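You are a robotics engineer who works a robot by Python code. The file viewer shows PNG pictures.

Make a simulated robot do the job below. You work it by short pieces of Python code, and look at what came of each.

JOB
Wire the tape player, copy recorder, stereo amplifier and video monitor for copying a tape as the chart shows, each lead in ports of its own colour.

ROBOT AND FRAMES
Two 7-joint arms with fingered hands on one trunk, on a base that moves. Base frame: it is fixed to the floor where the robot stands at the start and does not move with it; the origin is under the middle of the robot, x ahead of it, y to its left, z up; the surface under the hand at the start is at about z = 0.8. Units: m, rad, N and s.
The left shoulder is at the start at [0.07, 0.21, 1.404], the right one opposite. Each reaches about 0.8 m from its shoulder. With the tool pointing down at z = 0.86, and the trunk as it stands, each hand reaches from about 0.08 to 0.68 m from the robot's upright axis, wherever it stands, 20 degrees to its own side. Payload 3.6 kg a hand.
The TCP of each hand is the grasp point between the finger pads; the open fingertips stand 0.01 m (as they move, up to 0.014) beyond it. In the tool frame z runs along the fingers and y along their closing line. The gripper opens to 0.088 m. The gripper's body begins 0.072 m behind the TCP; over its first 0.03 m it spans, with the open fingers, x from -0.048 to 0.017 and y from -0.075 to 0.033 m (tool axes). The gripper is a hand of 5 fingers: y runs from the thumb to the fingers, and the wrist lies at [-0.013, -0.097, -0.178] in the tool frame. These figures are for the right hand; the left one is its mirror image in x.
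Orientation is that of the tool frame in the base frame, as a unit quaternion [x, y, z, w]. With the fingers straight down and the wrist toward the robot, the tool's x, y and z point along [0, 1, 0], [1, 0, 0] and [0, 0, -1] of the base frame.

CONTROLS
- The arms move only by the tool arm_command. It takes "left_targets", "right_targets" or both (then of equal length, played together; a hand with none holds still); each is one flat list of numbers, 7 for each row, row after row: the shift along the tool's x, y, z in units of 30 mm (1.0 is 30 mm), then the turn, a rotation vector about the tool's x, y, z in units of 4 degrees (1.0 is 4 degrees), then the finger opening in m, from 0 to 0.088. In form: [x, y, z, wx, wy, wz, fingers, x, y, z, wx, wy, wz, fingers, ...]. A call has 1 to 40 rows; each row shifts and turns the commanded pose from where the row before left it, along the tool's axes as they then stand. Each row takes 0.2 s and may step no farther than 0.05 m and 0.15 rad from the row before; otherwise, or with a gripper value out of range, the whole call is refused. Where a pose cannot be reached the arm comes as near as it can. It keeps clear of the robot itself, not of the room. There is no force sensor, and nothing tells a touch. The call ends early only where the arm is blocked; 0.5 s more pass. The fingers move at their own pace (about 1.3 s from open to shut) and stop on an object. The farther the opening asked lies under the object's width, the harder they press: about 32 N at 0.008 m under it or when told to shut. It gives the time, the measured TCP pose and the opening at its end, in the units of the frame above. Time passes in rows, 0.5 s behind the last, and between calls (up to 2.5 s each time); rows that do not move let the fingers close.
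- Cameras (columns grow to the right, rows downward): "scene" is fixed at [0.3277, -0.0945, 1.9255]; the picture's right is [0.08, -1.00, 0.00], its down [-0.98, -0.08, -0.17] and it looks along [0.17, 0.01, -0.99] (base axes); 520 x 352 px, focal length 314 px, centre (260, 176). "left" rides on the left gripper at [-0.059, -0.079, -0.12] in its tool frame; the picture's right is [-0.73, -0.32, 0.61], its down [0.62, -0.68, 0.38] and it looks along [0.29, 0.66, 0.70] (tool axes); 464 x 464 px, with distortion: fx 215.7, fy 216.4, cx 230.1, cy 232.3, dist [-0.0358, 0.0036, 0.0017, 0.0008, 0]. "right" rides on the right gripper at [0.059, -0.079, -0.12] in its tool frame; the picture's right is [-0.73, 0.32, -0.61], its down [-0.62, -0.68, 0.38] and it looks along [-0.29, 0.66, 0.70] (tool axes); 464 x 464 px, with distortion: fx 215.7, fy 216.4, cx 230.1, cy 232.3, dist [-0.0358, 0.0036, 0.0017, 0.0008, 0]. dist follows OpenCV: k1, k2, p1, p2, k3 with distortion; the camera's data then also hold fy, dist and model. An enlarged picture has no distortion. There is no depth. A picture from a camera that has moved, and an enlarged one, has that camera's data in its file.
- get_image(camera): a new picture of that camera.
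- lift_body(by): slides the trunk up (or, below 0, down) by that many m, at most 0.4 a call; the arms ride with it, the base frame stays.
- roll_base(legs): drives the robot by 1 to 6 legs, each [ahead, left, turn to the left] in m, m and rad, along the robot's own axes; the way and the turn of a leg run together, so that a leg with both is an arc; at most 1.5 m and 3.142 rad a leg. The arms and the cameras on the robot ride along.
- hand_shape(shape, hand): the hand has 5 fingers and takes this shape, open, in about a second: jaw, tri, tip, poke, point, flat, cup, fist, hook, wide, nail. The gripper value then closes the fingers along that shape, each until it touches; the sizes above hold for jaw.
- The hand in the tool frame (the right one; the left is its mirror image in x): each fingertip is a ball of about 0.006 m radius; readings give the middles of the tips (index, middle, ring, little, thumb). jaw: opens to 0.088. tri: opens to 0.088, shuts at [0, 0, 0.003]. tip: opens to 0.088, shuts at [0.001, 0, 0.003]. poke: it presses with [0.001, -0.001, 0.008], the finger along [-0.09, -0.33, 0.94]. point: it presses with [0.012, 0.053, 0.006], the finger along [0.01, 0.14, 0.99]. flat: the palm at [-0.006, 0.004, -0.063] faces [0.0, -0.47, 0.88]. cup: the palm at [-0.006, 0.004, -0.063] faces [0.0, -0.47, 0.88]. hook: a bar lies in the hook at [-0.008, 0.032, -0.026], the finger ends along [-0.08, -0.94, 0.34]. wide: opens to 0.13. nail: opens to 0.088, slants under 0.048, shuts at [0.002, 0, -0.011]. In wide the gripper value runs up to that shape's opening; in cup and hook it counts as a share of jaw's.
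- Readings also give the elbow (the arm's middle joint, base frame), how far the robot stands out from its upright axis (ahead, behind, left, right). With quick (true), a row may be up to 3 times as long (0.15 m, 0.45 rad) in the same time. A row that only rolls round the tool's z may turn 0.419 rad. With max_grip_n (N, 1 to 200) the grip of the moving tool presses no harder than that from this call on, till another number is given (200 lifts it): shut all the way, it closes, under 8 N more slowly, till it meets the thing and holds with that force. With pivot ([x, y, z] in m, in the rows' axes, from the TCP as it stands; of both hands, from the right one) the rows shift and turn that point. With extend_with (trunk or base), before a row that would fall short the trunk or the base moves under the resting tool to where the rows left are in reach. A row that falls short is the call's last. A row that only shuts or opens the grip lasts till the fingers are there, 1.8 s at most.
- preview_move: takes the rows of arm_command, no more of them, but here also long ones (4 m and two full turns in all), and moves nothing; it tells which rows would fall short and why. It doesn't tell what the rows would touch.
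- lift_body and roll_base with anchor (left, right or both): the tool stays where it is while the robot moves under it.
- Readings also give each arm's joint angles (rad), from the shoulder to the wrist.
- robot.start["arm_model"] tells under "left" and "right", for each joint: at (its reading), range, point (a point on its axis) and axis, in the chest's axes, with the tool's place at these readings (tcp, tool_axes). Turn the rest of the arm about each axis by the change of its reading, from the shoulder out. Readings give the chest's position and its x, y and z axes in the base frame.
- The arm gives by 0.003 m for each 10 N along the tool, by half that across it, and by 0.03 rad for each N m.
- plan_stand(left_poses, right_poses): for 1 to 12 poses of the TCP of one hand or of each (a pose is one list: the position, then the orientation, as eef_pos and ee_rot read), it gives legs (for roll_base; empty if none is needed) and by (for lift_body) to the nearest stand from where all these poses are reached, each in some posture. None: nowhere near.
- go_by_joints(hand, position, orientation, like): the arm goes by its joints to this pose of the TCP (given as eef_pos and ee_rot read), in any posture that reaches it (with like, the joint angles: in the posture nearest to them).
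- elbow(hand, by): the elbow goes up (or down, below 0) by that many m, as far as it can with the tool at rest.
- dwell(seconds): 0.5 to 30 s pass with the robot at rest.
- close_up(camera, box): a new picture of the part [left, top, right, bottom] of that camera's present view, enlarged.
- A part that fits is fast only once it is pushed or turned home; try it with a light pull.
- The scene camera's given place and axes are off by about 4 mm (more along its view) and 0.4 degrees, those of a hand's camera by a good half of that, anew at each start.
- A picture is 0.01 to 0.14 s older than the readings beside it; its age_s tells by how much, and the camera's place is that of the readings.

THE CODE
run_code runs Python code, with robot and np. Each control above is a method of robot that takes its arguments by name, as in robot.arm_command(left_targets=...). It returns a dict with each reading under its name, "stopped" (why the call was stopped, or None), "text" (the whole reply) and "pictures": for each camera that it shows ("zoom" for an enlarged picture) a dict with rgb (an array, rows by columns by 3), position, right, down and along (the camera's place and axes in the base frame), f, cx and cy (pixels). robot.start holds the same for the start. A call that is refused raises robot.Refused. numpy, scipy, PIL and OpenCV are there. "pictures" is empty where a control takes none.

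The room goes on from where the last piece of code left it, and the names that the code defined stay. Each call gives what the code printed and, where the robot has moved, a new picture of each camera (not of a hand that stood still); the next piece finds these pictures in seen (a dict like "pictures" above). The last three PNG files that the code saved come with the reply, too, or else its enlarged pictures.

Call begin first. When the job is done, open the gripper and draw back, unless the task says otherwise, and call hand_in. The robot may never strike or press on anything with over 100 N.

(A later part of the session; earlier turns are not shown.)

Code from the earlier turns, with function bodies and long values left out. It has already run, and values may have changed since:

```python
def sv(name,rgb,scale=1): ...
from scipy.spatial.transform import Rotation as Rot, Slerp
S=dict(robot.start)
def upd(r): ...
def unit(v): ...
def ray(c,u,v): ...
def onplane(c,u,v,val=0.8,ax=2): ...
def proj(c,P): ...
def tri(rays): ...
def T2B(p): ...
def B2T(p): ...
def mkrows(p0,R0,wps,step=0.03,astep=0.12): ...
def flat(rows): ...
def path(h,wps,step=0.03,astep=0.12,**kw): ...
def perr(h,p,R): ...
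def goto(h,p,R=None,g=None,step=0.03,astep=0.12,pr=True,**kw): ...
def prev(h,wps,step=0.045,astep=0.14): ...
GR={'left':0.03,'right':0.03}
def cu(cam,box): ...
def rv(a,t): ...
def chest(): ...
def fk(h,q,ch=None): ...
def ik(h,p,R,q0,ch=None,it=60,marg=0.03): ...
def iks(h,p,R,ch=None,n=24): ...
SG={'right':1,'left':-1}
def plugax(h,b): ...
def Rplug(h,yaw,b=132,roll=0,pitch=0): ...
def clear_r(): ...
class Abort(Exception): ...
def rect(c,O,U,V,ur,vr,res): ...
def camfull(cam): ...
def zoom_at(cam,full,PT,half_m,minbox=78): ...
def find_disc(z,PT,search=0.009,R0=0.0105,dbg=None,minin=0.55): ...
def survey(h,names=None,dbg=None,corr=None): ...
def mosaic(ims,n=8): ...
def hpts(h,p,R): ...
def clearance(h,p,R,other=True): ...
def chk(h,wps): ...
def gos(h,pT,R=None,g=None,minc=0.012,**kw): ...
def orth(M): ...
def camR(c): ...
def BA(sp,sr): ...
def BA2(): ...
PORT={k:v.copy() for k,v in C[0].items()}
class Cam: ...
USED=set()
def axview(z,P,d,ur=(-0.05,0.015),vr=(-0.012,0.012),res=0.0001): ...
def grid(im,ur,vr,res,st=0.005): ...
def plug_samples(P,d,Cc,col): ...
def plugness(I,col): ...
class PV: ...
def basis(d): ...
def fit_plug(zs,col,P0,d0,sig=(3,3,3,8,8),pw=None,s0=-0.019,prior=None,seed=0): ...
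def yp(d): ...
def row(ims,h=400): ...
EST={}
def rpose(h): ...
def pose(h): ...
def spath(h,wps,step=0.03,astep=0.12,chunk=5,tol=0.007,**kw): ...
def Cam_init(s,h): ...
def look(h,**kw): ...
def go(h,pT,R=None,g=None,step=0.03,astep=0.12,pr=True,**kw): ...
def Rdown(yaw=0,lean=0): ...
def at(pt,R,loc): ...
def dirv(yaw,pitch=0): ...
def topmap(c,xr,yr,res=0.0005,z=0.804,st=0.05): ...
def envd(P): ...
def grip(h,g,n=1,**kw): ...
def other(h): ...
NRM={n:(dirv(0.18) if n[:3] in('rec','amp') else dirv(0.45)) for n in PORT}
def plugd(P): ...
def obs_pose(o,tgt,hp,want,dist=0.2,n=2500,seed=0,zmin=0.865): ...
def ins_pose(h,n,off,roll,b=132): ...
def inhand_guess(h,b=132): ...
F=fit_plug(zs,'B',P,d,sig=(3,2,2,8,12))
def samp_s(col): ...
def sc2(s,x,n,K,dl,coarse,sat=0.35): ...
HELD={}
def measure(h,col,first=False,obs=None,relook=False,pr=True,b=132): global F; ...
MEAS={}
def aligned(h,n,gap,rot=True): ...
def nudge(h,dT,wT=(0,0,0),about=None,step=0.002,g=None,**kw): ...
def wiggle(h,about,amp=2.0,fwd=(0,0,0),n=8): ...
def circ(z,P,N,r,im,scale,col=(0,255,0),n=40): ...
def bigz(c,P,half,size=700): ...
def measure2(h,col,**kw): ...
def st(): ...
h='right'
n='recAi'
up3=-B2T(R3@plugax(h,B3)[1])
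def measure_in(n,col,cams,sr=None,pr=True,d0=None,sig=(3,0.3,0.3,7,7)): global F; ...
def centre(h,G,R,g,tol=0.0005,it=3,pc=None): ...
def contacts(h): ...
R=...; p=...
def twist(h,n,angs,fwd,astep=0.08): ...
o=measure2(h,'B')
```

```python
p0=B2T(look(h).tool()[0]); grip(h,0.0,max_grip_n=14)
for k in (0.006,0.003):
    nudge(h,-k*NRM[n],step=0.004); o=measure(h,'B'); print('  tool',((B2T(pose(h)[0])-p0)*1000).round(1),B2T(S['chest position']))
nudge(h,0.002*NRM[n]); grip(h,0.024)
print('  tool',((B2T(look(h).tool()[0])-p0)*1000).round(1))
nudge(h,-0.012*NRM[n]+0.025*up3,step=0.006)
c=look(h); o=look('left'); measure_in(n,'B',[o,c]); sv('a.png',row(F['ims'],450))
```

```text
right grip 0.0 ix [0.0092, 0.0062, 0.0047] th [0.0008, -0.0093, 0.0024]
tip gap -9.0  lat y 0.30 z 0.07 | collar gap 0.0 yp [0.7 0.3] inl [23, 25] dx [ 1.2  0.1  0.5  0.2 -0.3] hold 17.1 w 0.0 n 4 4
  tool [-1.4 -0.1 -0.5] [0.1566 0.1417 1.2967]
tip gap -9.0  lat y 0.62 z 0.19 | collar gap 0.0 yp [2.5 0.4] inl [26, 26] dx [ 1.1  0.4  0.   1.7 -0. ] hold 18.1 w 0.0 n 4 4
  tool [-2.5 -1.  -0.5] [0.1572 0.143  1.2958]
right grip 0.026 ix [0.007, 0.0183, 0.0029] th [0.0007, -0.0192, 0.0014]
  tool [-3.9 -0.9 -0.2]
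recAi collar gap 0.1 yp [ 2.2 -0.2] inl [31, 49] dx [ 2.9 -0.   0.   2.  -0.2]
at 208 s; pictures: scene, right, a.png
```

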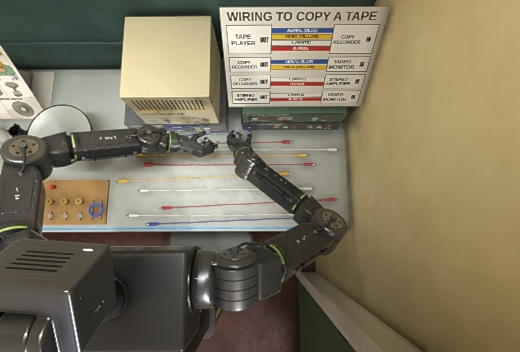

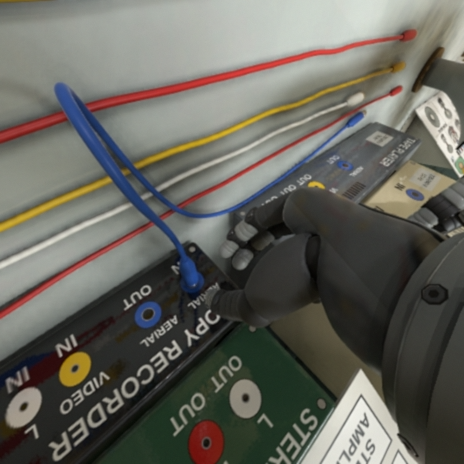

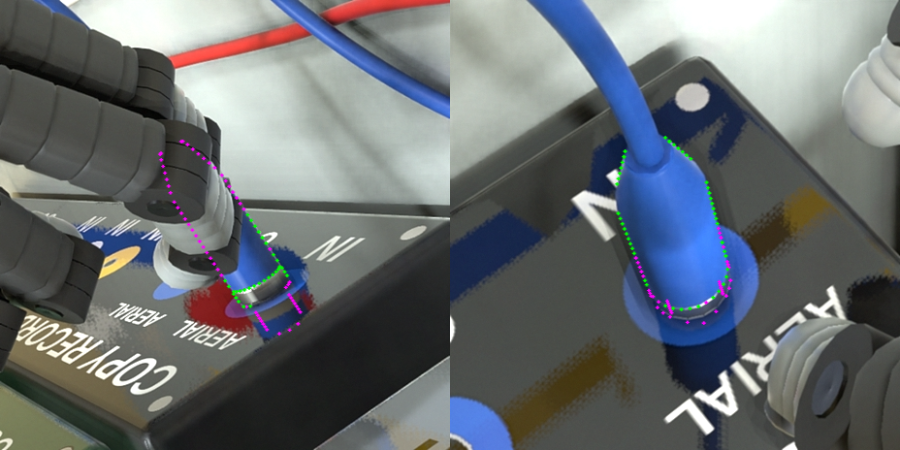

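```python
USED.add('recAi'); BB=140; PC=np.array([0,0,0.0028])
def scene_map(xr=(0.32,0.72),yr=(-0.45,0.45),res=0.0006):
    sc=camfull('scene'); out=None; ys=np.linspace(yr[1],yr[0],int(np.ceil((yr[1]-yr[0])/0.46))+1)
    for y1,y0 in zip(ys[:-1],ys[1:]):
        px=proj(sc,np.array([T2B([x,y,0.804]) for x in xr for y in(y0,y1)])); lo=px.min(0)-2; hi=px.max(0)+2
        z=cu('scene',[lo[0],lo[1],hi[0],hi[1]]); z=scfix(z); im=topmap(z,xr,yr,res)
        if out is None: out=im.copy()
        a,b=int((yr[1]-y1)/res),int((yr[1]-y0)/res)+1; out[:,a:b]=im[:,a:b]
    return out
SCO=np.zeros(3)
def scfix(z): z=dict(z); z['position']=z['position']+T2B(SCO); return z
gos('right',[0.60,-0.10,0.93],Rplug('right',-10,b=BB,roll=15))
upd(robot.hand_shape(shape='tip',hand='right')); grip('right',0.022)
gos('left',[0.56,0.20,0.96],Rplug('left',-30,roll=15))
P2=np.array([0.642,-0.2297,0.806]); d2=dirv(-88.5)
gos('right',[0.60,-0.22,0.92],Rplug('right',-70,b=BB))
c1=look('right'); z1=c1.zoom(P2-0.015*d2,0.032)
F=fit_plug([z1],'R',P2,d2,sig=(4,4,.05,8,.5)); print(F['P'],yp(F['d']),F['inl'])
sv('a.png',scene_map()); sv('b.png',F['ims'][0])
```

```text
right at [ 0.601 -0.099  0.93 ] q [ 0.33  1.17 -0.89  2.15  0.56 -0.72 -0.62] elb [ 0.29 -0.34  1.17]
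right grip 0.0218 ix [-0.0002, 0.0162, 0.003] th [0.0004, -0.0171, 0.0024]
left at [0.563 0.202 0.959] q [ 1.58  0.77 -2.31  2.2   0.08 -0.36 -0.07] elb [0.46 0.56 1.28]
right at [ 0.6  -0.22  0.92] q [-0.08  1.02 -0.46  2.1  -0.06 -1.08  0.39] elb [ 0.24 -0.32  1.12]
[ 0.6426 -0.23    0.8056] [-88.   -1.1] [80]
at 217 s; pictures: scene, right, left, a.png, b.png
```

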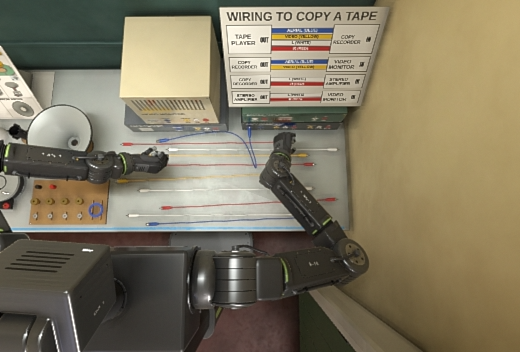

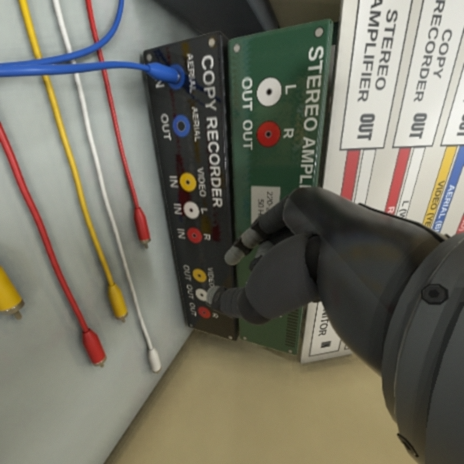

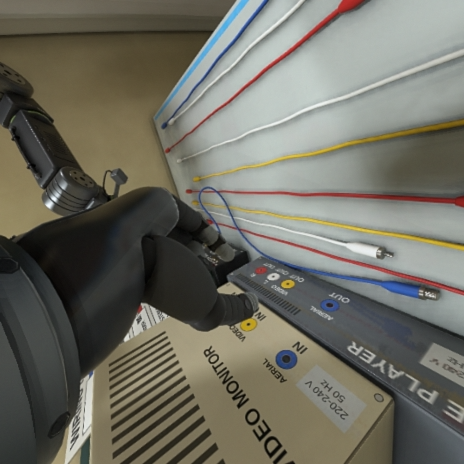

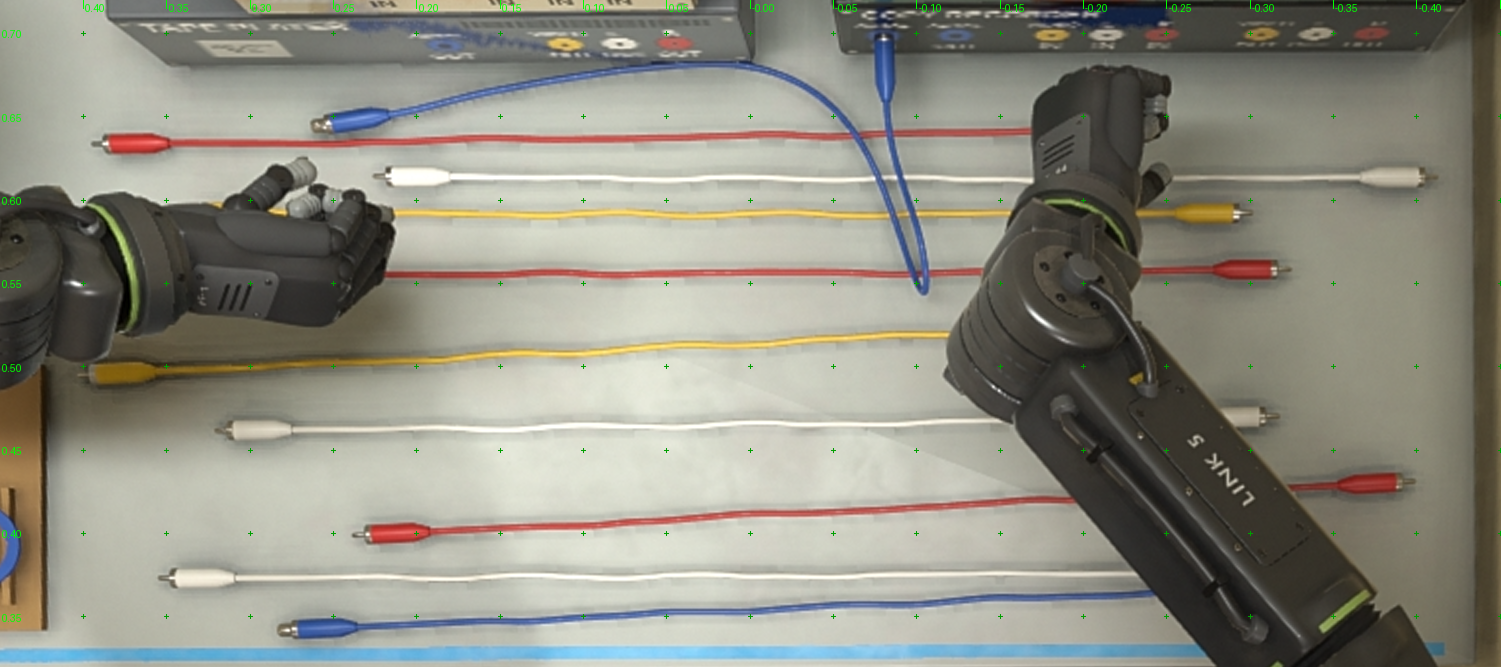

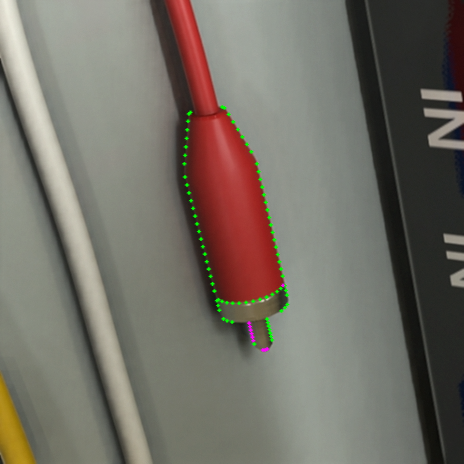

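```python
SGRIP=0.021
def pick(h,P,d,b=None,op=0.021,dz=0.0008,lift=0.03,roll=0,side=0.0,minc=0.003,f=16):
    b=BB if b is None else b; y_,p_=yp(d); R=Rplug(h,y_,b=b,roll=roll,pitch=-p_); G=P-SGRIP*d+[0,0,dz]+side*basis(d)[0]
    gos(h,at(G+[0,0,0.05],R,PC),R,g=op,minc=minc,pr=False)
    gos(h,at(G+[0,0,0.016],R,PC),R,g=op,minc=minc,pr=False,step=0.015); look(h,maxn=4)
    for k in range(2):
        gos(h,at(G,R,PC),R,g=op,minc=min(minc,0.002),pr=False,step=0.008); c=look(h,maxn=4); e=B2T(c.tool()[0]+c.tool()[1]@PC)-G
        if abs(e[2])<0.0007 and np.linalg.norm(e)<0.0018: break
    print('pick err',(e*1000).round(1),'n',c.n,'ix',S[h+'_fingertips'][0],'th',S[h+'_fingertips'][4]); ims=[c.zoom(G,0.028)['rgb']]
    grip(h,0.009,max_grip_n=5); grip(h,0.0,max_grip_n=f)
    go(h,B2T(pose(h)[0])+[0,0,lift],step=0.012,pr=False); w=S[h+'_gripper_width']
    c=Cam(h); ims.append(c.zoom(G+[0,0,lift],0.028)['rgb']); print('lifted w',w)
    dl=plugax(h,b)[0]; HELD[h]=(PC+SGRIP*dl,dl)
    if not 0.0065<w<0.0125: sv('a.png',row(ims,400)); raise Abort('grip width %s'%w)
    return ims
def hand_pose(h,n,gap,roll,b=None):
    R=Rplug(h,yp(NRM[n])[0],b=BB if b is None else b,roll=roll); return T2B(at(PORT[n]-(SGRIP+gap)*NRM[n],R,PC)),R
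h='right'; n='recRi'; col='R'
hp=hand_pose(h,n,0.01,22)
ob=obs_pose('left',PORT[n]-[0.015,0,0],hp,[0.35,-0.88,-0.3]); print(B2T(ob[1]),np.round(ob[3],2),ob[4])
ims=pick(h,F['P']*[1,1,0]+[0,0,0.806],dirv(yp(F['d'])[0]))
sv('a.png',row(ims,400))
```

```text
[ 0.5908 -0.1481  0.9022] [-57.17  10.15  -8.99   0.27 296.36 310.32] [ 0.3416 -0.8814 -0.3262]
pick err [ 0.1 -0.   0.6] n 2 ix [0.0003, 0.0163, 0.0028] th [-0.0014, -0.0167, 0.0021]
right grip 0.016 ix [0.0007, 0.012, 0.003] th [0.0001, -0.0103, 0.0005]
right grip 0.0103 ix [0.0006, 0.01, 0.0036] th [0.0001, -0.008, -0.0001]
lifted w 0.0121
at 224 s; pictures: scene, right, a.png
```

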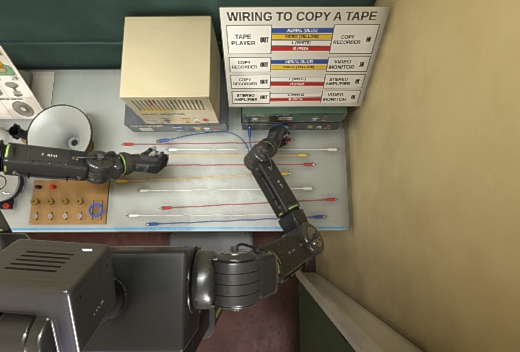

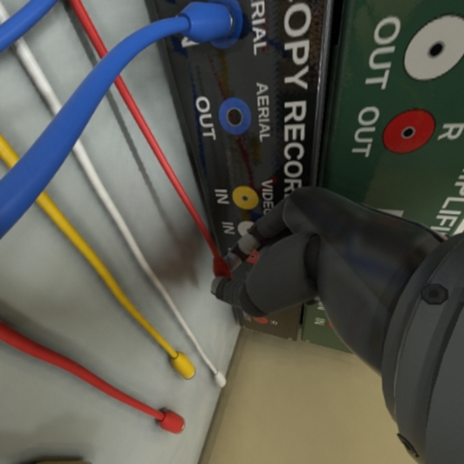

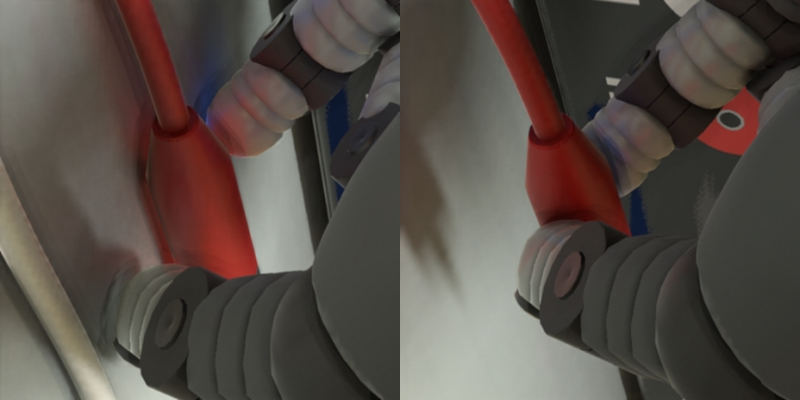

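```python
hp=hand_pose(h,n,0.03,22)
W=[(T2B([0.615,-0.225,0.865]),Rplug(h,-60,b=BB,roll=8),0),(hp[0]+[0,0,0.003],hp[1],0)]
print(chk(h,W)); spath(h,W,step=0.02,chunk=10); print(S[h+'_gripper_width'])
gos('left',B2T(ob[1]),ob[2]); MEAS['port']=n
def inhand_guess(h,b=None):
    p,R=pose(h); return B2T(p+R@HELD[h][0]),B2T(R@HELD[h][1])
o=measure(h,col,first=True); contacts(h); sv('a.png',row(F['ims'],450))
```

```text
(0.012903884600664725, 'right:mid')
0.0107
left at [ 0.59  -0.148  0.898] q [ 1.21 -0.28 -2.14  0.95 -0.05  0.24  0.07] elb [0.49 0.25 1.18]
tip gap 21.4  lat y -2.26 z -1.19 | collar gap 30.4 yp [-2.6 -0.4] inl [44, 28] dx [-0.3 -0.3 -1.1 -2.9 -0.9] hold 20.8 w 0.0107 n 4 4
axis in tool [-14.7  -0.6  17.5] [-0.744 -0.041  0.667] b 138.1
   ix s -21.1  y 9.8  n 0.1  r 9.8
   mid s -50.7  y -2.3  n 45.1  r 45.2
   th s -21.1  y -9.3  n 2.2  r 9.6
at 232 s; pictures: scene, right, left, a.png
```

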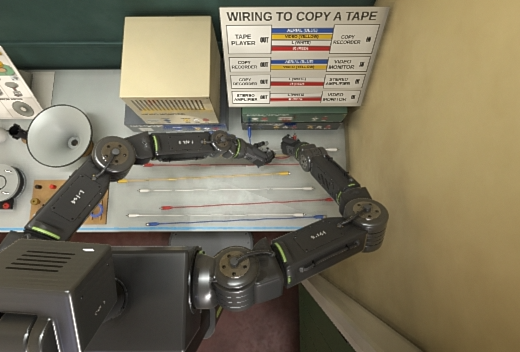

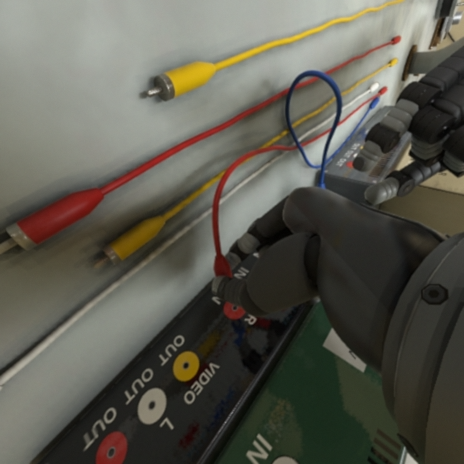

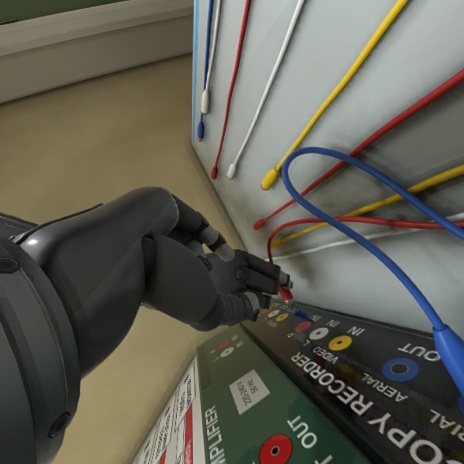

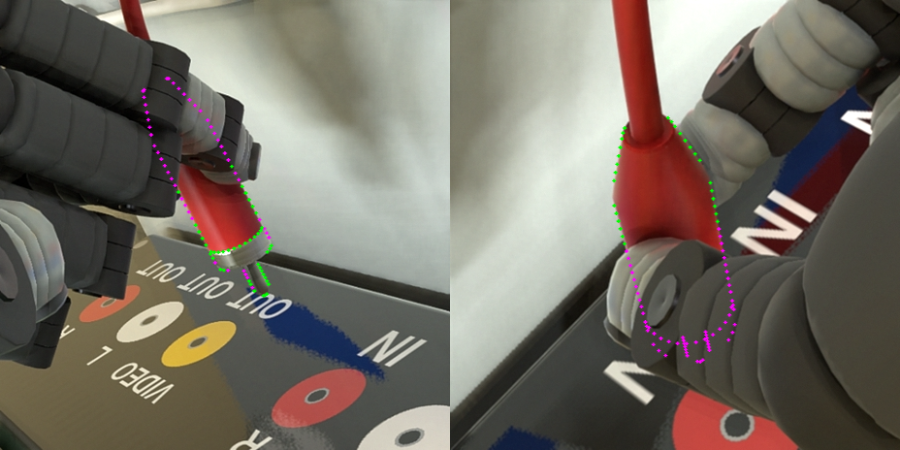

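```python
def hold(h): return (HELD[h][0]-PC)@HELD[h][1]
def approach(h,n,col):
    p,R=aligned(h,n,0.0128,rot=True); go(h,B2T(p),R,step=0.008,pr=False); measure(h,col)
    for k in range(4):
        ang=np.degrees(np.arccos(F['d']@NRM[n]))
        if F['lat']<0.00055 and F['gap']<0.0125 and ang<3.5: return
        p,R=aligned(h,n,0.0110,rot=ang>2.5); go(h,B2T(p),R,step=0.003,pr=False); measure(h,col)
    if F['lat']>0.0009: raise Abort('not aligned')
ST={}
def enter(h,n,col):
    ST['p0']=B2T(pose(h)[0]); tip=F['P']+0.009*F['d']; e=tip-PORT[n]; e=e-NRM[n]*(e@NRM[n]); adv=F['gap']-0.0055
    nudge(h,adv*NRM[n]-0.5*e,step=0.0025); ST['cmd']=adv; measure(h,col)
    if F['gap']>0.0083 or F['lat']>0.0012: raise Abort('pin not in the hole')
def over(h,n): return ST['cmd']-(B2T(pose(h)[0])-ST['p0'])@NRM[n]
def seat(h,n,col,amp=14,ovs=(0.005,0.007,0.009,0.011),f=20):
    grip(h,0.0,max_grip_n=f)
    for ov in ovs:
        fw=max(0,min(F['gap']+ov-over(h,n),0.008)); twist(h,n,[-amp,amp,0],fw); ST['cmd']+=fw; o=measure(h,col); print('   overdrive %.1f'%(over(h,n)*1000))
        if F['gap']<0.0004 and F['inl'][0]>=12: return o
        if hold(h)<0.0125 or S[h+'_gripper_width']<0.0055: raise Abort('slipping')
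    raise Abort('not home')
def leave(h,n,col,op=0.019,b=None):
    ov=over(h,n); nudge(h,-(ov+0.003)*NRM[n],step=0.004,max_grip_n=14); ST['cmd']-=ov+0.003; measure(h,col); print('   pull %.1f'%(-over(h,n)*1000)); gap=F['gap']
    nudge(h,0.002*NRM[n]); grip(h,op)
    up=-B2T(pose(h)[1]@plugax(h,BB if b is None else b)[1]); nudge(h,-0.008*NRM[n]+0.03*up,step=0.006)
    c=look(h,maxn=4); o=look(other(h),maxn=4); measure_in(n,col,[o,c],sig=(3,0.3,0.3,3,3)); USED.add(n); HELD.pop(h,None); return F['ims']
approach(h,n,col); enter(h,n,col); ims=[F['ims'][0]]
o=seat(h,n,col); ims.append(F['ims'][0]); sv('a.png',row(ims,450))
```

```text
tip gap 4.7  lat y -1.19 z -1.89 | collar gap 13.7 yp [-2.9 -2.5] inl [37, 26] dx [-0.2 -0.5 -0.7 -3.2 -2.5] hold 20.7 w 0.0097 n 4 4
tip gap 2.5  lat y -1.27 z -0.70 | collar gap 11.5 yp [-3.3 -1. ] inl [36, 27] dx [-0.4 -0.  -0.4 -3.2 -0.8] hold 20.3 w 0.0097 n 4 4
tip gap 1.8  lat y -0.37 z -1.95 | collar gap 10.8 yp [-0.7 -3.6] inl [36, 25] dx [ 0.3  0.3 -0.  -0.9 -3.5] hold 20.7 w 0.0104 n 4 4
tip gap 2.3  lat y -1.06 z -1.45 | collar gap 11.3 yp [-1.2 -2.8] inl [32, 27] dx [-0.1 -0.  -0.4 -1.6 -2.9] hold 20.8 w 0.0105 n 4 4
tip gap 2.5  lat y -0.42 z -0.69 | collar gap 11.5 yp [-1.9 -1.5] inl [37, 28] dx [-0.6  0.3  0.4 -2.3 -1.3] hold 20.2 w 0.0128 n 4 4
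tip gap -1.4  lat y 0.29 z -0.02 | collar gap 7.5 yp [-1.1 -2.6] inl [34, 26] dx [-0.5  0.3 -0.   0.8 -1.1] hold 19.7 w 0.0118 n 4 4
right grip 0.0089 ix [0.0013, 0.0106, 0.0022] th [0.0013, -0.0072, 0.0012]
tip gap -4.1  lat y 0.03 z -0.06 | collar gap 4.9 yp [-4.8 -1.8] inl [30, 27] dx [-2.8  0.5 -0.5 -3.3  1. ] hold 16.9 w 0.0093 n 4 4
   overdrive 4.0
tip gap -14.6  lat y 1.01 z 2.61 | collar gap -5.8 yp [ 2.1 10. ] inl [13, 15] dx [ 0.2 -2.4 -5.   6.8 11.8] hold 15.5 w 0.0069 n 4 4
   overdrive 0.9
at 261 s; pictures: scene, right, a.png
```

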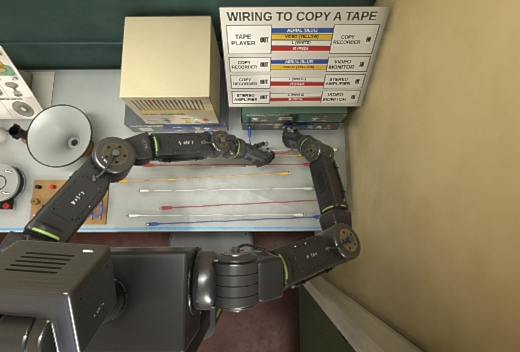

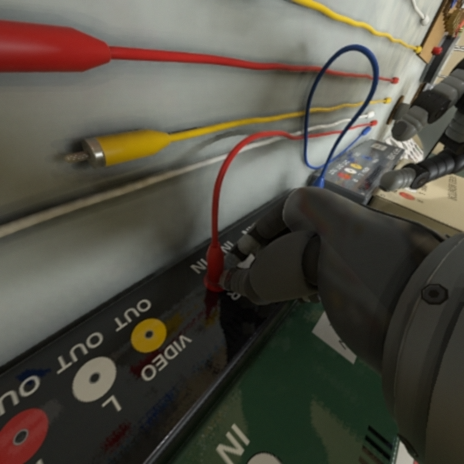

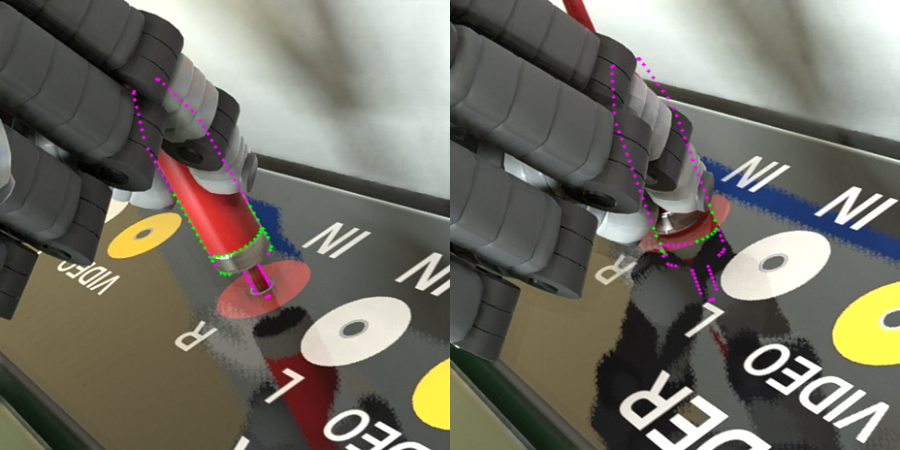

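```python
print(yp(B2T(pose(h)[1]@plugax(h,BB)[0])),B2T(pose(h)[0]),S[h+'_joint angles'],S[h+'_fingertips'])
nudge(h,-0.002*NRM[n]); grip(h,0.022)
up=-B2T(pose(h)[1]@plugax(h,BB)[1]); nudge(h,-0.018*NRM[n]+0.025*up,step=0.006)
c=look(h,maxn=4); o=look(other(h),maxn=4); measure_in(n,col,[o,c]); sv('a.png',row(F['ims']+[bigz(o,PORT[n]-[0.005,0,0],0.018)[1]],450))
```

```text
[12.2 10.3] [ 0.6735 -0.2363  0.8476] [0.136, 0.937, -0.469, 1.396, 1.641, -0.606, -2.485] [[0.0028, 0.0006, 0.0004], [-0.0071, -0.0009, -0.05], [-0.0216, -0.0027, -0.0562], [-0.0311, -0.0051, -0.0605], [-0.0052, 0.0035, -0.0034]]
right grip 0.0237 ix [-0.0004, 0.0172, 0.0033] th [-0.0003, -0.0194, 0.0032]
recRi collar gap 0.7 yp [2.1 1.7] inl [42, 52] dx [ 2.3  0.  -0.1  2.   1.7]
at 265 s; pictures: scene, right, a.png
```

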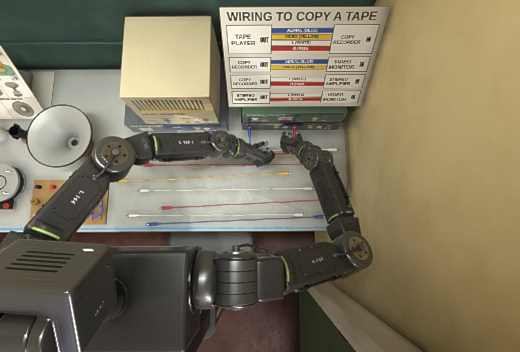

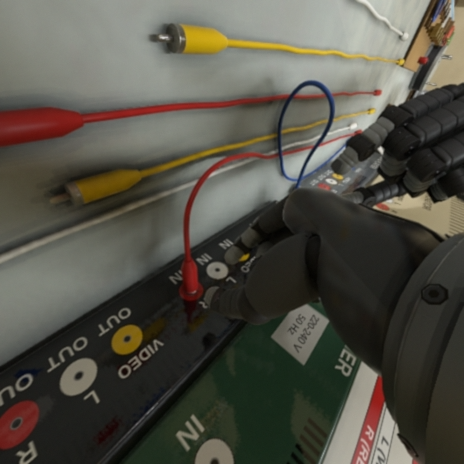

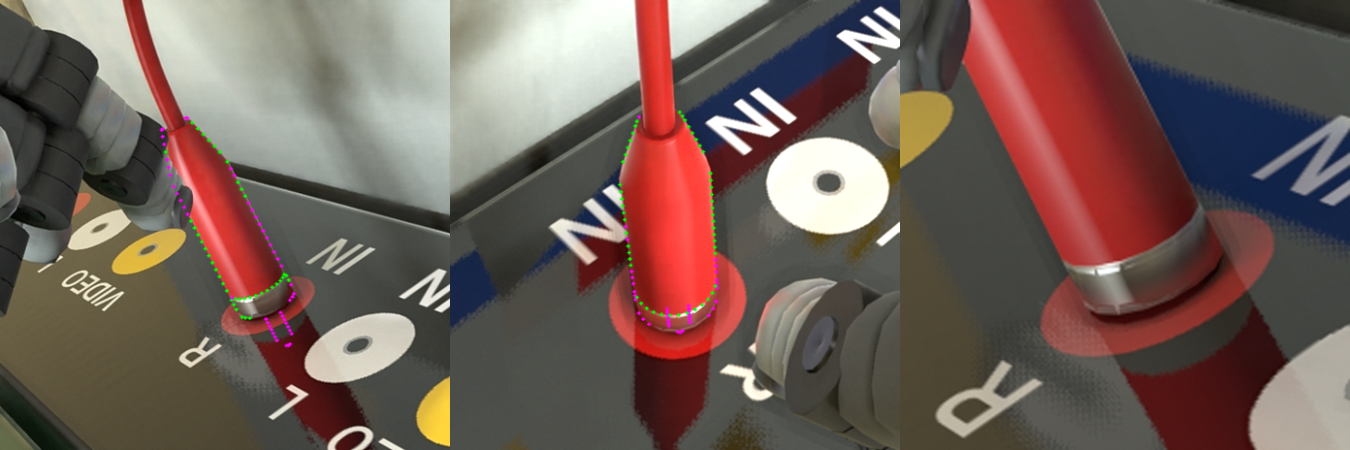

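```python
def regrip(h,n,col,Fi,roll=20,b=136,s=0.022,deep=0.0005,f=14,op=0.019):
    y_,p_=yp(Fi['d']); R=Rplug(h,0.5*(y_+yp(NRM[n])[0]),b=b,roll=roll,pitch=-0.5*p_); dn=B2T(R@plugax(h,b)[1])
    G=Fi['P']-s*Fi['d']+deep*dn
    if np.linalg.norm(B2T(pose(h)[0])-G)>0.012: go(h,at(G-0.022*dn-0.004*NRM[n],R,PC),R,g=op,pr=False,step=0.015)
    centre(h,G,R,op,tol=0.0004,it=4); grip(h,0.0,max_grip_n=f)
    p,R=look(h,maxn=4).tool(); HELD[h]=(R.T@(T2B(Fi['P'])-p),R.T@T2B(Fi['d']))
def shove(h,n,fwd,back,amp=10,f=26,rows=6):
    p,R=pose(h); c=T2B(PORT[n]); N=T2B(NRM[n]); W=[]
    A=amp*np.array({6:[-.5,-1,-.5,0.1,.6,1],8:[-.5,-1,-.5,0,.5,1,.5,0]}[rows]+([.5,0] if rows==6 else [0,0])); X=list(fwd*np.minimum(1,np.arange(1,rows+1)/3))+[fwd-back*0.6,fwd-back]
    for a,x in zip(A,X):
        M=Rot.from_rotvec(N*np.radians(a)).as_matrix(); W.append((c+M@(p-c)+N*x,M@R,0.0))
    EST.pop(h,None); r=upd(robot.arm_command(**{h+'_targets':flat(mkrows(p,R,W,0.02,0.149))},max_grip_n=f)); return r
def offs(h):
    Pl,dl=HELD[h]; a=unit(np.array([0,1,0])-dl*dl[1]); b=np.cross(dl,a)*SG[h]
    return [round(float((np.array(S[h+'_fingertips'][i])-Pl)@b*1000),1) for i in(0,4)]
Fi=dict(F); regrip(h,n,col,Fi); measure(h,col); print(offs(h)); ims=[F['ims'][1]]
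ST['p0']=B2T(pose(h)[0]); t0=S['time_s']
shove(h,n,0.009,0.007); ST['cmd']=0.002; o=measure(h,col); print(offs(h),over(h,n),S['time_s']-t0)
sv('a.png',row(ims+F['ims']+[bigz(o,PORT[n]-[0.005,0,0],0.018)[1]],400))
```

```text
centre err [-0.05  0.18  0.18]
right grip 0.0104 ix [0.0009, 0.0102, 0.003] th [0.0005, -0.0077, 0.0021]
tip gap -8.4  lat y 0.04 z 0.03 | collar gap 0.6 yp [0.2 1.2] inl [27, 22] dx [ 0.1  0.8  0.2 -2.  -0.4] hold 21.8 w 0.0104 n 4 4
[-1.5, -0.6]
tip gap -8.5  lat y -0.08 z -0.03 | collar gap 0.5 yp [-0.9  2.1] inl [24, 19] dx [-1.5 -0.7 -0.2 -1.2  0.8] hold 20.3 w 0.0082 n 4 4
[-0.3, -0.8] 0.00036866705476550576 2.2000000000000455
at 272 s; pictures: scene, right, a.png
```

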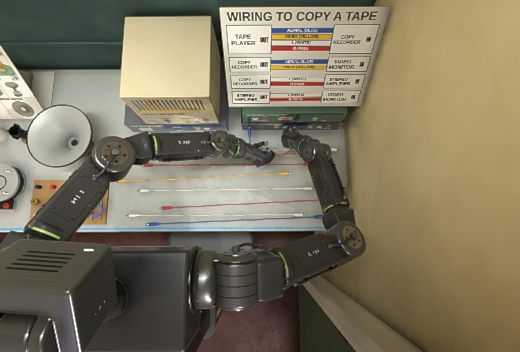

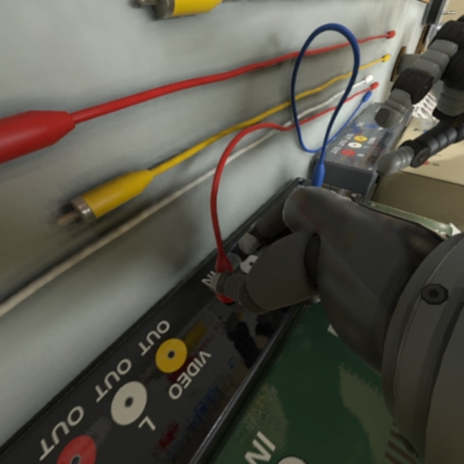

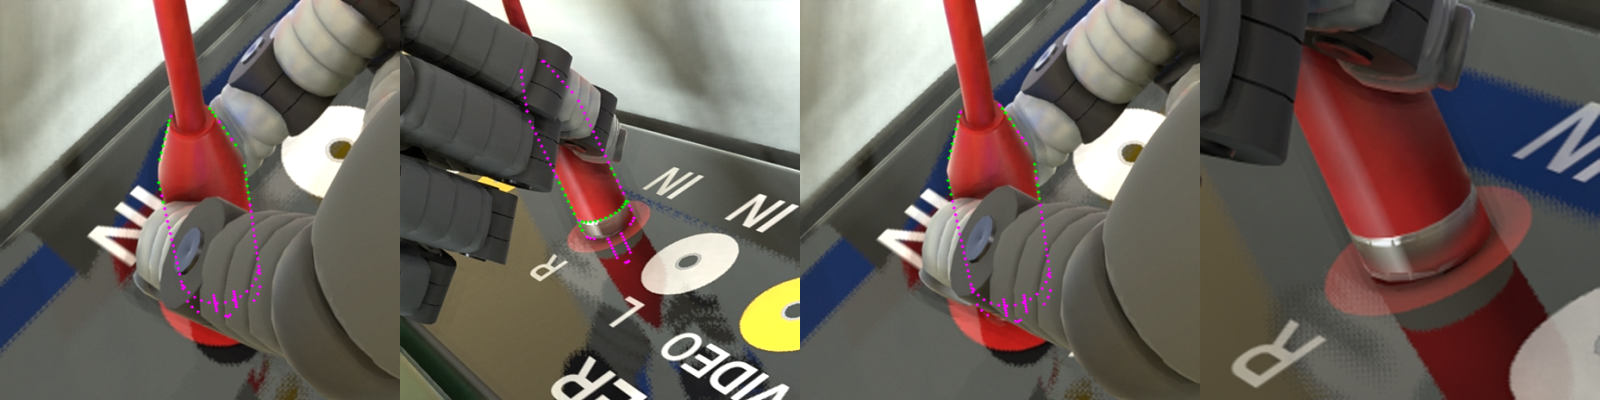

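```python
shove(h,n,0.013,0.011,amp=15,f=28,rows=8); ST['cmd']+=0.002; o=measure(h,col); print(offs(h),over(h,n))
sv('a.png',row(F['ims']+[bigz(o,PORT[n]-[0.003,0,0],0.012)[1]],400))
```

```text
tip gap -8.7  lat y -0.48 z 0.11 | collar gap 0.3 yp [-1.7  3. ] inl [22, 23] dx [-3.8 -0.3 -0.9 -1.   1. ] hold 16.4 w 0.0086 n 4 4
[0.6, -2.6] -0.0016262809268463877
at 275 s; pictures: scene, right, a.png
```

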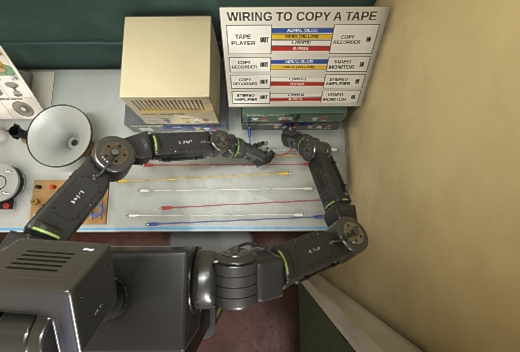

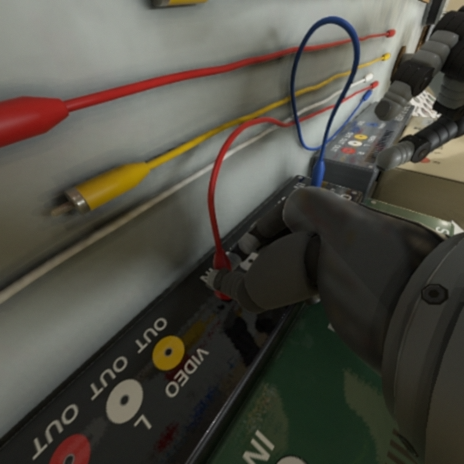

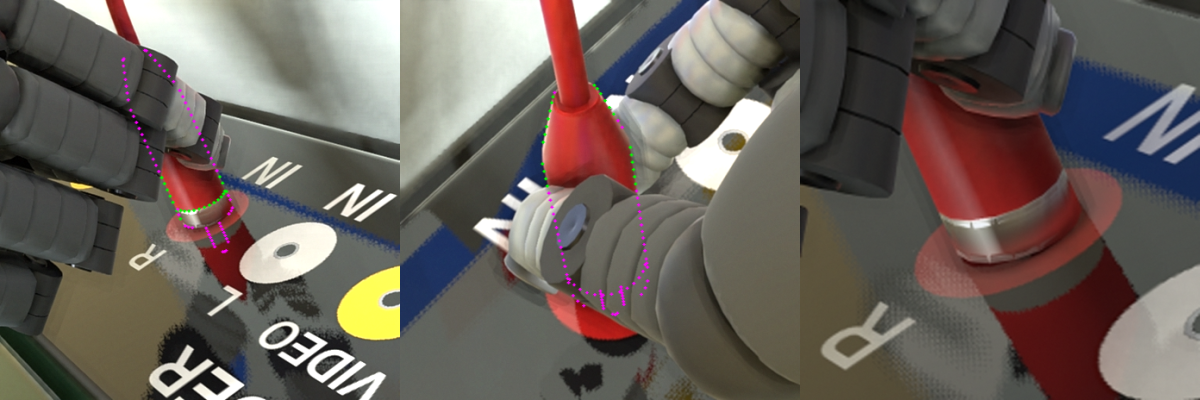

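```python
ims=leave(h,n,col,b=136)
gos('left',[0.56,0.0,0.96],pose('left')[1])
gos(h,[0.60,-0.30,0.92],Rplug(h,-40,b=BB,roll=10),g=0.021)
def find(h,col,P,yaw,sig=(5,5,.05,8,.5),extra=(),show=None):
    global F
    P=np.array([P[0],P[1],P[2] if len(P)>2 else 0.806]); d=dirv(yaw); c=look(h,maxn=4); zs=[c.zoom(P-0.015*d,0.034)]+[e.zoom(P-0.015*d,0.034) for e in extra]
    F=fit_plug(zs,col,P,d,sig=sig); print('found',F['P'],yp(F['d']),F['inl'],'n',c.n)
    if F['inl'][0]<45: sv('a.png',row(F['ims'],400)); raise Abort('poor fit')
    return F
gos(h,[0.58,-0.34,0.90],Rplug(h,-75,b=BB),g=0.021)
find(h,'W',[0.6125,-0.3993],-90)
sv('a.png',row(ims+F['ims'],400))
```

```text
tip gap -8.5  lat y -0.29 z -0.03 | collar gap 0.5 yp [0.6 1.6] inl [26, 20] dx [ 1.7  1.   0.1  2.5 -1.3] hold 18.2 w 0.0081 n 4 4
   pull 1.0
right grip 0.0185 ix [-0.0004, 0.0151, 0.0034] th [0.0002, -0.0159, 0.0022]
recRi collar gap 0.7 yp [0.9 2.4] inl [45, 55] dx [ 2.3 -0.1 -0.   0.7  2.4]
left at [ 0.561 -0.001  0.96 ] q [ 1.44  0.24 -2.13  1.74 -0.38  0.02  0.33] elb [0.52 0.41 1.24]
right at [ 0.602 -0.3    0.918] q [-0.39  1.25 -0.1   1.89  0.63 -0.49 -0.47] elb [ 0.21 -0.36  1.2 ]
right at [ 0.58  -0.339  0.899] q [-0.39  0.73  0.16  1.9   0.11 -0.8  -0.13] elb [ 0.17 -0.28  1.08]
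found [ 0.6128 -0.3998  0.8055] [-91.5  -1.4] [39] n 4
Traceback (most recent call last):
  File "code58", line 12, in <module>
    find(h,'W',[0.6125,-0.3993],-90)
    ~~~~^^^^^^^^^^^^^^^^^^^^^^^^^^^^
  File "code58", line 9, in find
    if F['inl'][0]<45: sv('a.png',row(F['ims'],400)); raise Abort('poor fit')
                                                      ^^^^^^^^^^^^^^^^^^^^^^^
Abort: poor fit
at 287 s; pictures: scene, right, left, a.png
```

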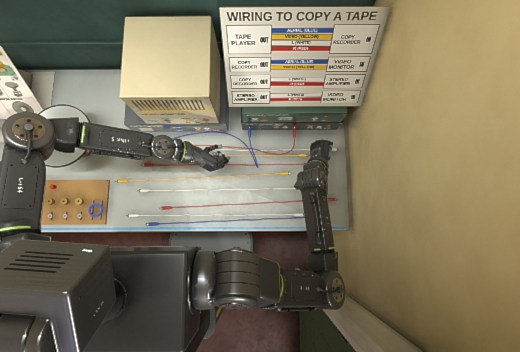

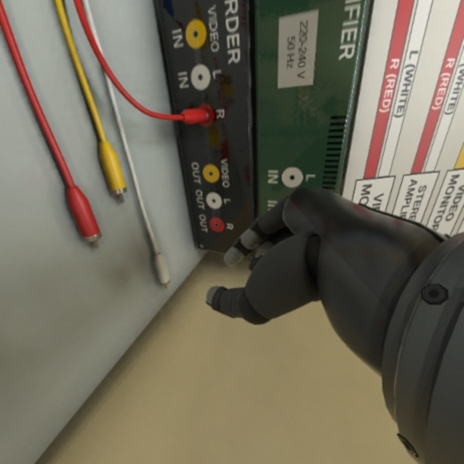

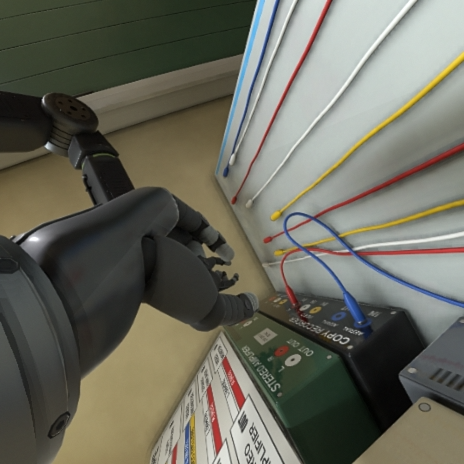

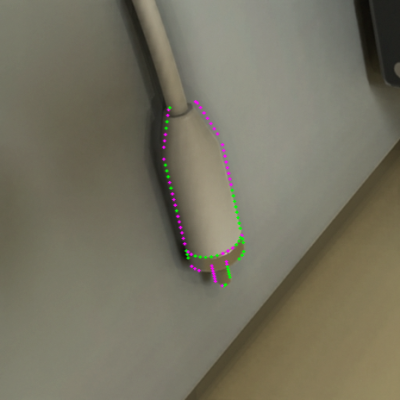

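```python
def approach_enter(h,n,col,tries=4):
    d0=HELD[h][1].copy()
    p,R=aligned(h,n,0.0130,rot=True); go(h,B2T(p),R,step=0.008,pr=False); measure(h,col)
    for k in range(tries):
        ang=np.degrees(np.arccos(F['d']@NRM[n])); creep=T2B(NRM[n])*0
        Pl,dl=HELD[h]; cr=dl-d0; d0=dl.copy()
        if F['lat']<0.0022 and F['gap']<0.016 and ang<5:
            HELD[h]=(Pl+0.35*cr*hold(h),unit(dl+0.35*cr))
            p1,R=aligned(h,n,0.0105,rot=ang>2); p2=p1+T2B(NRM[n])*0.0055; HELD[h]=(Pl,dl)
            ST['p0']=B2T(p1); ST['cmd']=0.0055
            p,R0=pose(h); rows=mkrows(p,R0,[(p1,R,0.0,0.004),(p1,R,0.0),(p2,R,0.0,0.002)],0.004,0.05); EST.pop(h,None)
            upd(robot.arm_command(**{h+'_targets':flat(rows)})); measure(h,col)
            if F['gap']<0.0082 and F['lat']<0.0012: return
            print('  missed the hole'); nudge(h,-(over(h,n)+0.004)*NRM[n],step=0.004); measure(h,col); d0=HELD[h][1].copy()
        else:
            p,R=aligned(h,n,0.0120,rot=ang>2.5); go(h,B2T(p),R,step=0.004,pr=False); measure(h,col)
    raise Abort('could not enter')
def plugin(h,n,col,ob,W,roll=20):
    hp=hand_pose(h,n,0.03,roll); W=[(T2B(p),Rplug(h,y,b=BB,roll=r_),0) for p,y,r_ in W]+[(hp[0]+[0,0,0.002],hp[1],0)]
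    c=chk(h,W)
    if c[0]<0.006: raise Abort('clearance %s'%(c,))
    spath(h,W,step=0.025,chunk=8,max_grip_n=19); print('w',S[h+'_gripper_width'],'q',S[h+'_joint angles'])
    if ob is not None: gos(other(h),B2T(ob[1]),ob[2],pr=False)
    MEAS['port']=n; measure(h,col,first=True); print('offs',offs(h))
    if F['inl'][0]<18 or F['inl'][1]<10: sv('a.png',row(F['ims'],450)); raise Abort('poor fit')
n='recLi'; col='W'
ob=obs_pose('left',PORT[n]-[0.015,0,0],hand_pose(h,n,0.01,20),[0.35,-0.88,-0.3]); print(B2T(ob[1]),np.round(ob[3],2),ob[4])
ims=pick(h,np.array([0.6126,-0.3995,0.806]),dirv(-90.3),dz=0.0006,roll=-4,f=19)
plugin(h,n,col,ob,[([0.57,-0.35,0.875],-75,0),([0.555,-0.25,0.88],-30,12),([0.58,-0.206,0.865],0,20)])
sv('a.png',row(ims+F['ims'],400))
```

```text
[ 0.5906 -0.1162  0.9023] [-57.17  10.15  -8.99   0.27 296.36 310.32] [ 0.3416 -0.8814 -0.3262]
pick err [0.6 0.7 1.4] n 4 ix [0.0, 0.0162, 0.0033] th [-0.0026, -0.0163, 0.0032]
right grip 0.0127 ix [0.0015, 0.0099, 0.0034] th [-0.0023, -0.0113, 0.0016]
right grip 0.0089 ix [0.0009, 0.0085, 0.0032] th [-0.0021, -0.0093, 0.0013]
lifted w 0.0104
Traceback (most recent call last):
  File "code59", line 30, in <module>
    plugin(h,n,col,ob,[([0.57,-0.35,0.875],-75,0),([0.555,-0.25,0.88],-30,12),([0.58,-0.206,0.865],0,20)])
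    ~~~~~~^^^^^^^^^^^^^^^^^^^^^^^^^^^^^^^^^^^^^^^^^^^^^^^^^^^^^^^^^^^^^^^^^^^^^^^^^^^^^^^^^^^^^^^^^^^^^^^^
  File "code59", line 23, in plugin
    spath(h,W,step=0.025,chunk=8,max_grip_n=19); print('w',S[h+'_gripper_width'],'q',S[h+'_joint angles'])
    ~~~~~^^^^^^^^^^^^^^^^^^^^^^^^^^^^^^^^^^^^^^
  File "code19", line 22, in spath
    if h=='right' and clear_r()<0.09 and clear_r()<c0-0.004 and i+ck<len(rows): raise Abort('elbow near frame/wall %s'%B2T(S['right_elbow']))
                                                                                ^^^^^^^^^^^^^^^^^^^^^^^^^^^^^^^^^^^^^^^^^^^^^^^^^^^^^^^^^^^^^
Abort: elbow near frame/wall [ 0.1748 -0.3354  1.1578]
at 297 s; pictures: scene, right, 1737_zoom.png, 1738_zoom.png, 1743_zoom.png
```

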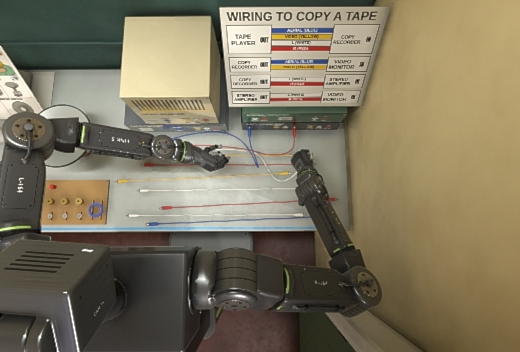

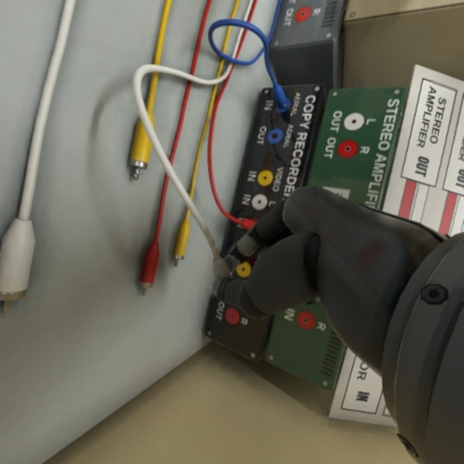

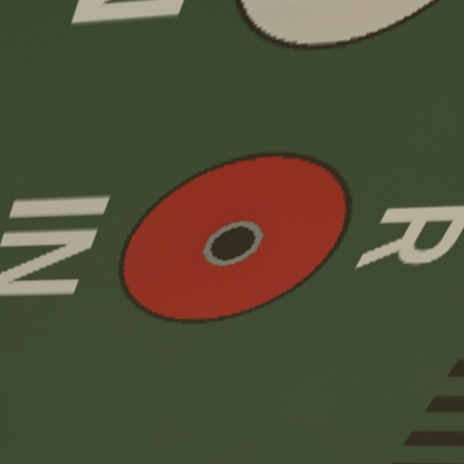

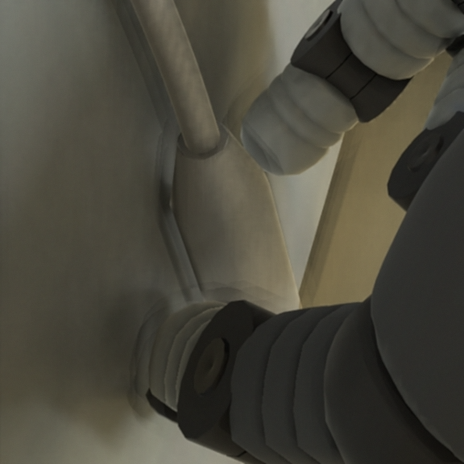

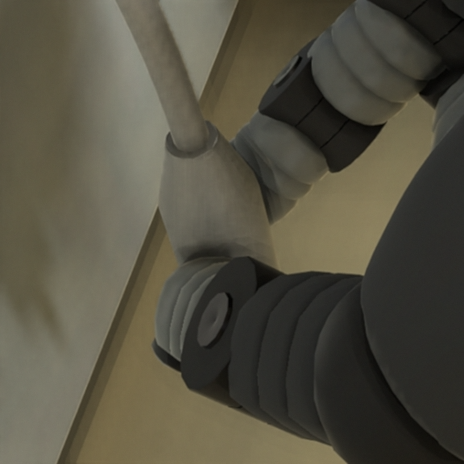

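```python
def blank(): sv('a.png',np.zeros((4,4,3)))
blank()
r=upd(robot.roll_base(legs=[[0.035,0.0,0]])); EST.clear(); print(B2T([*S['robot x, y, heading'][:2],0]),B2T(pose('right')[0]),B2T(S['right_elbow']))
plugin(h,n,col,ob,[([0.575,-0.25,0.88],-30,12),([0.585,-0.206,0.865],0,20)])
sv('a.png',row(F['ims'],400))
```

```text
[0.1876 0.1407 0.    ] [ 0.5968 -0.279   0.8742] [ 0.2107 -0.3337  1.1552]
w 0.0101 q [0.264, 1.241, -0.972, 1.752, 1.159, -0.321, -1.466]
tip gap 20.6  lat y -1.52 z 1.79 | collar gap 29.5 yp [ 1.4 -1.7] inl [40, 14] dx [ 2.3 -2.2  0.3  1.2 -1.9] hold 23.3 w 0.0106 n 2 4
offs [0.7, 1.5]
at 304 s; pictures: scene, right, left, a.png
```

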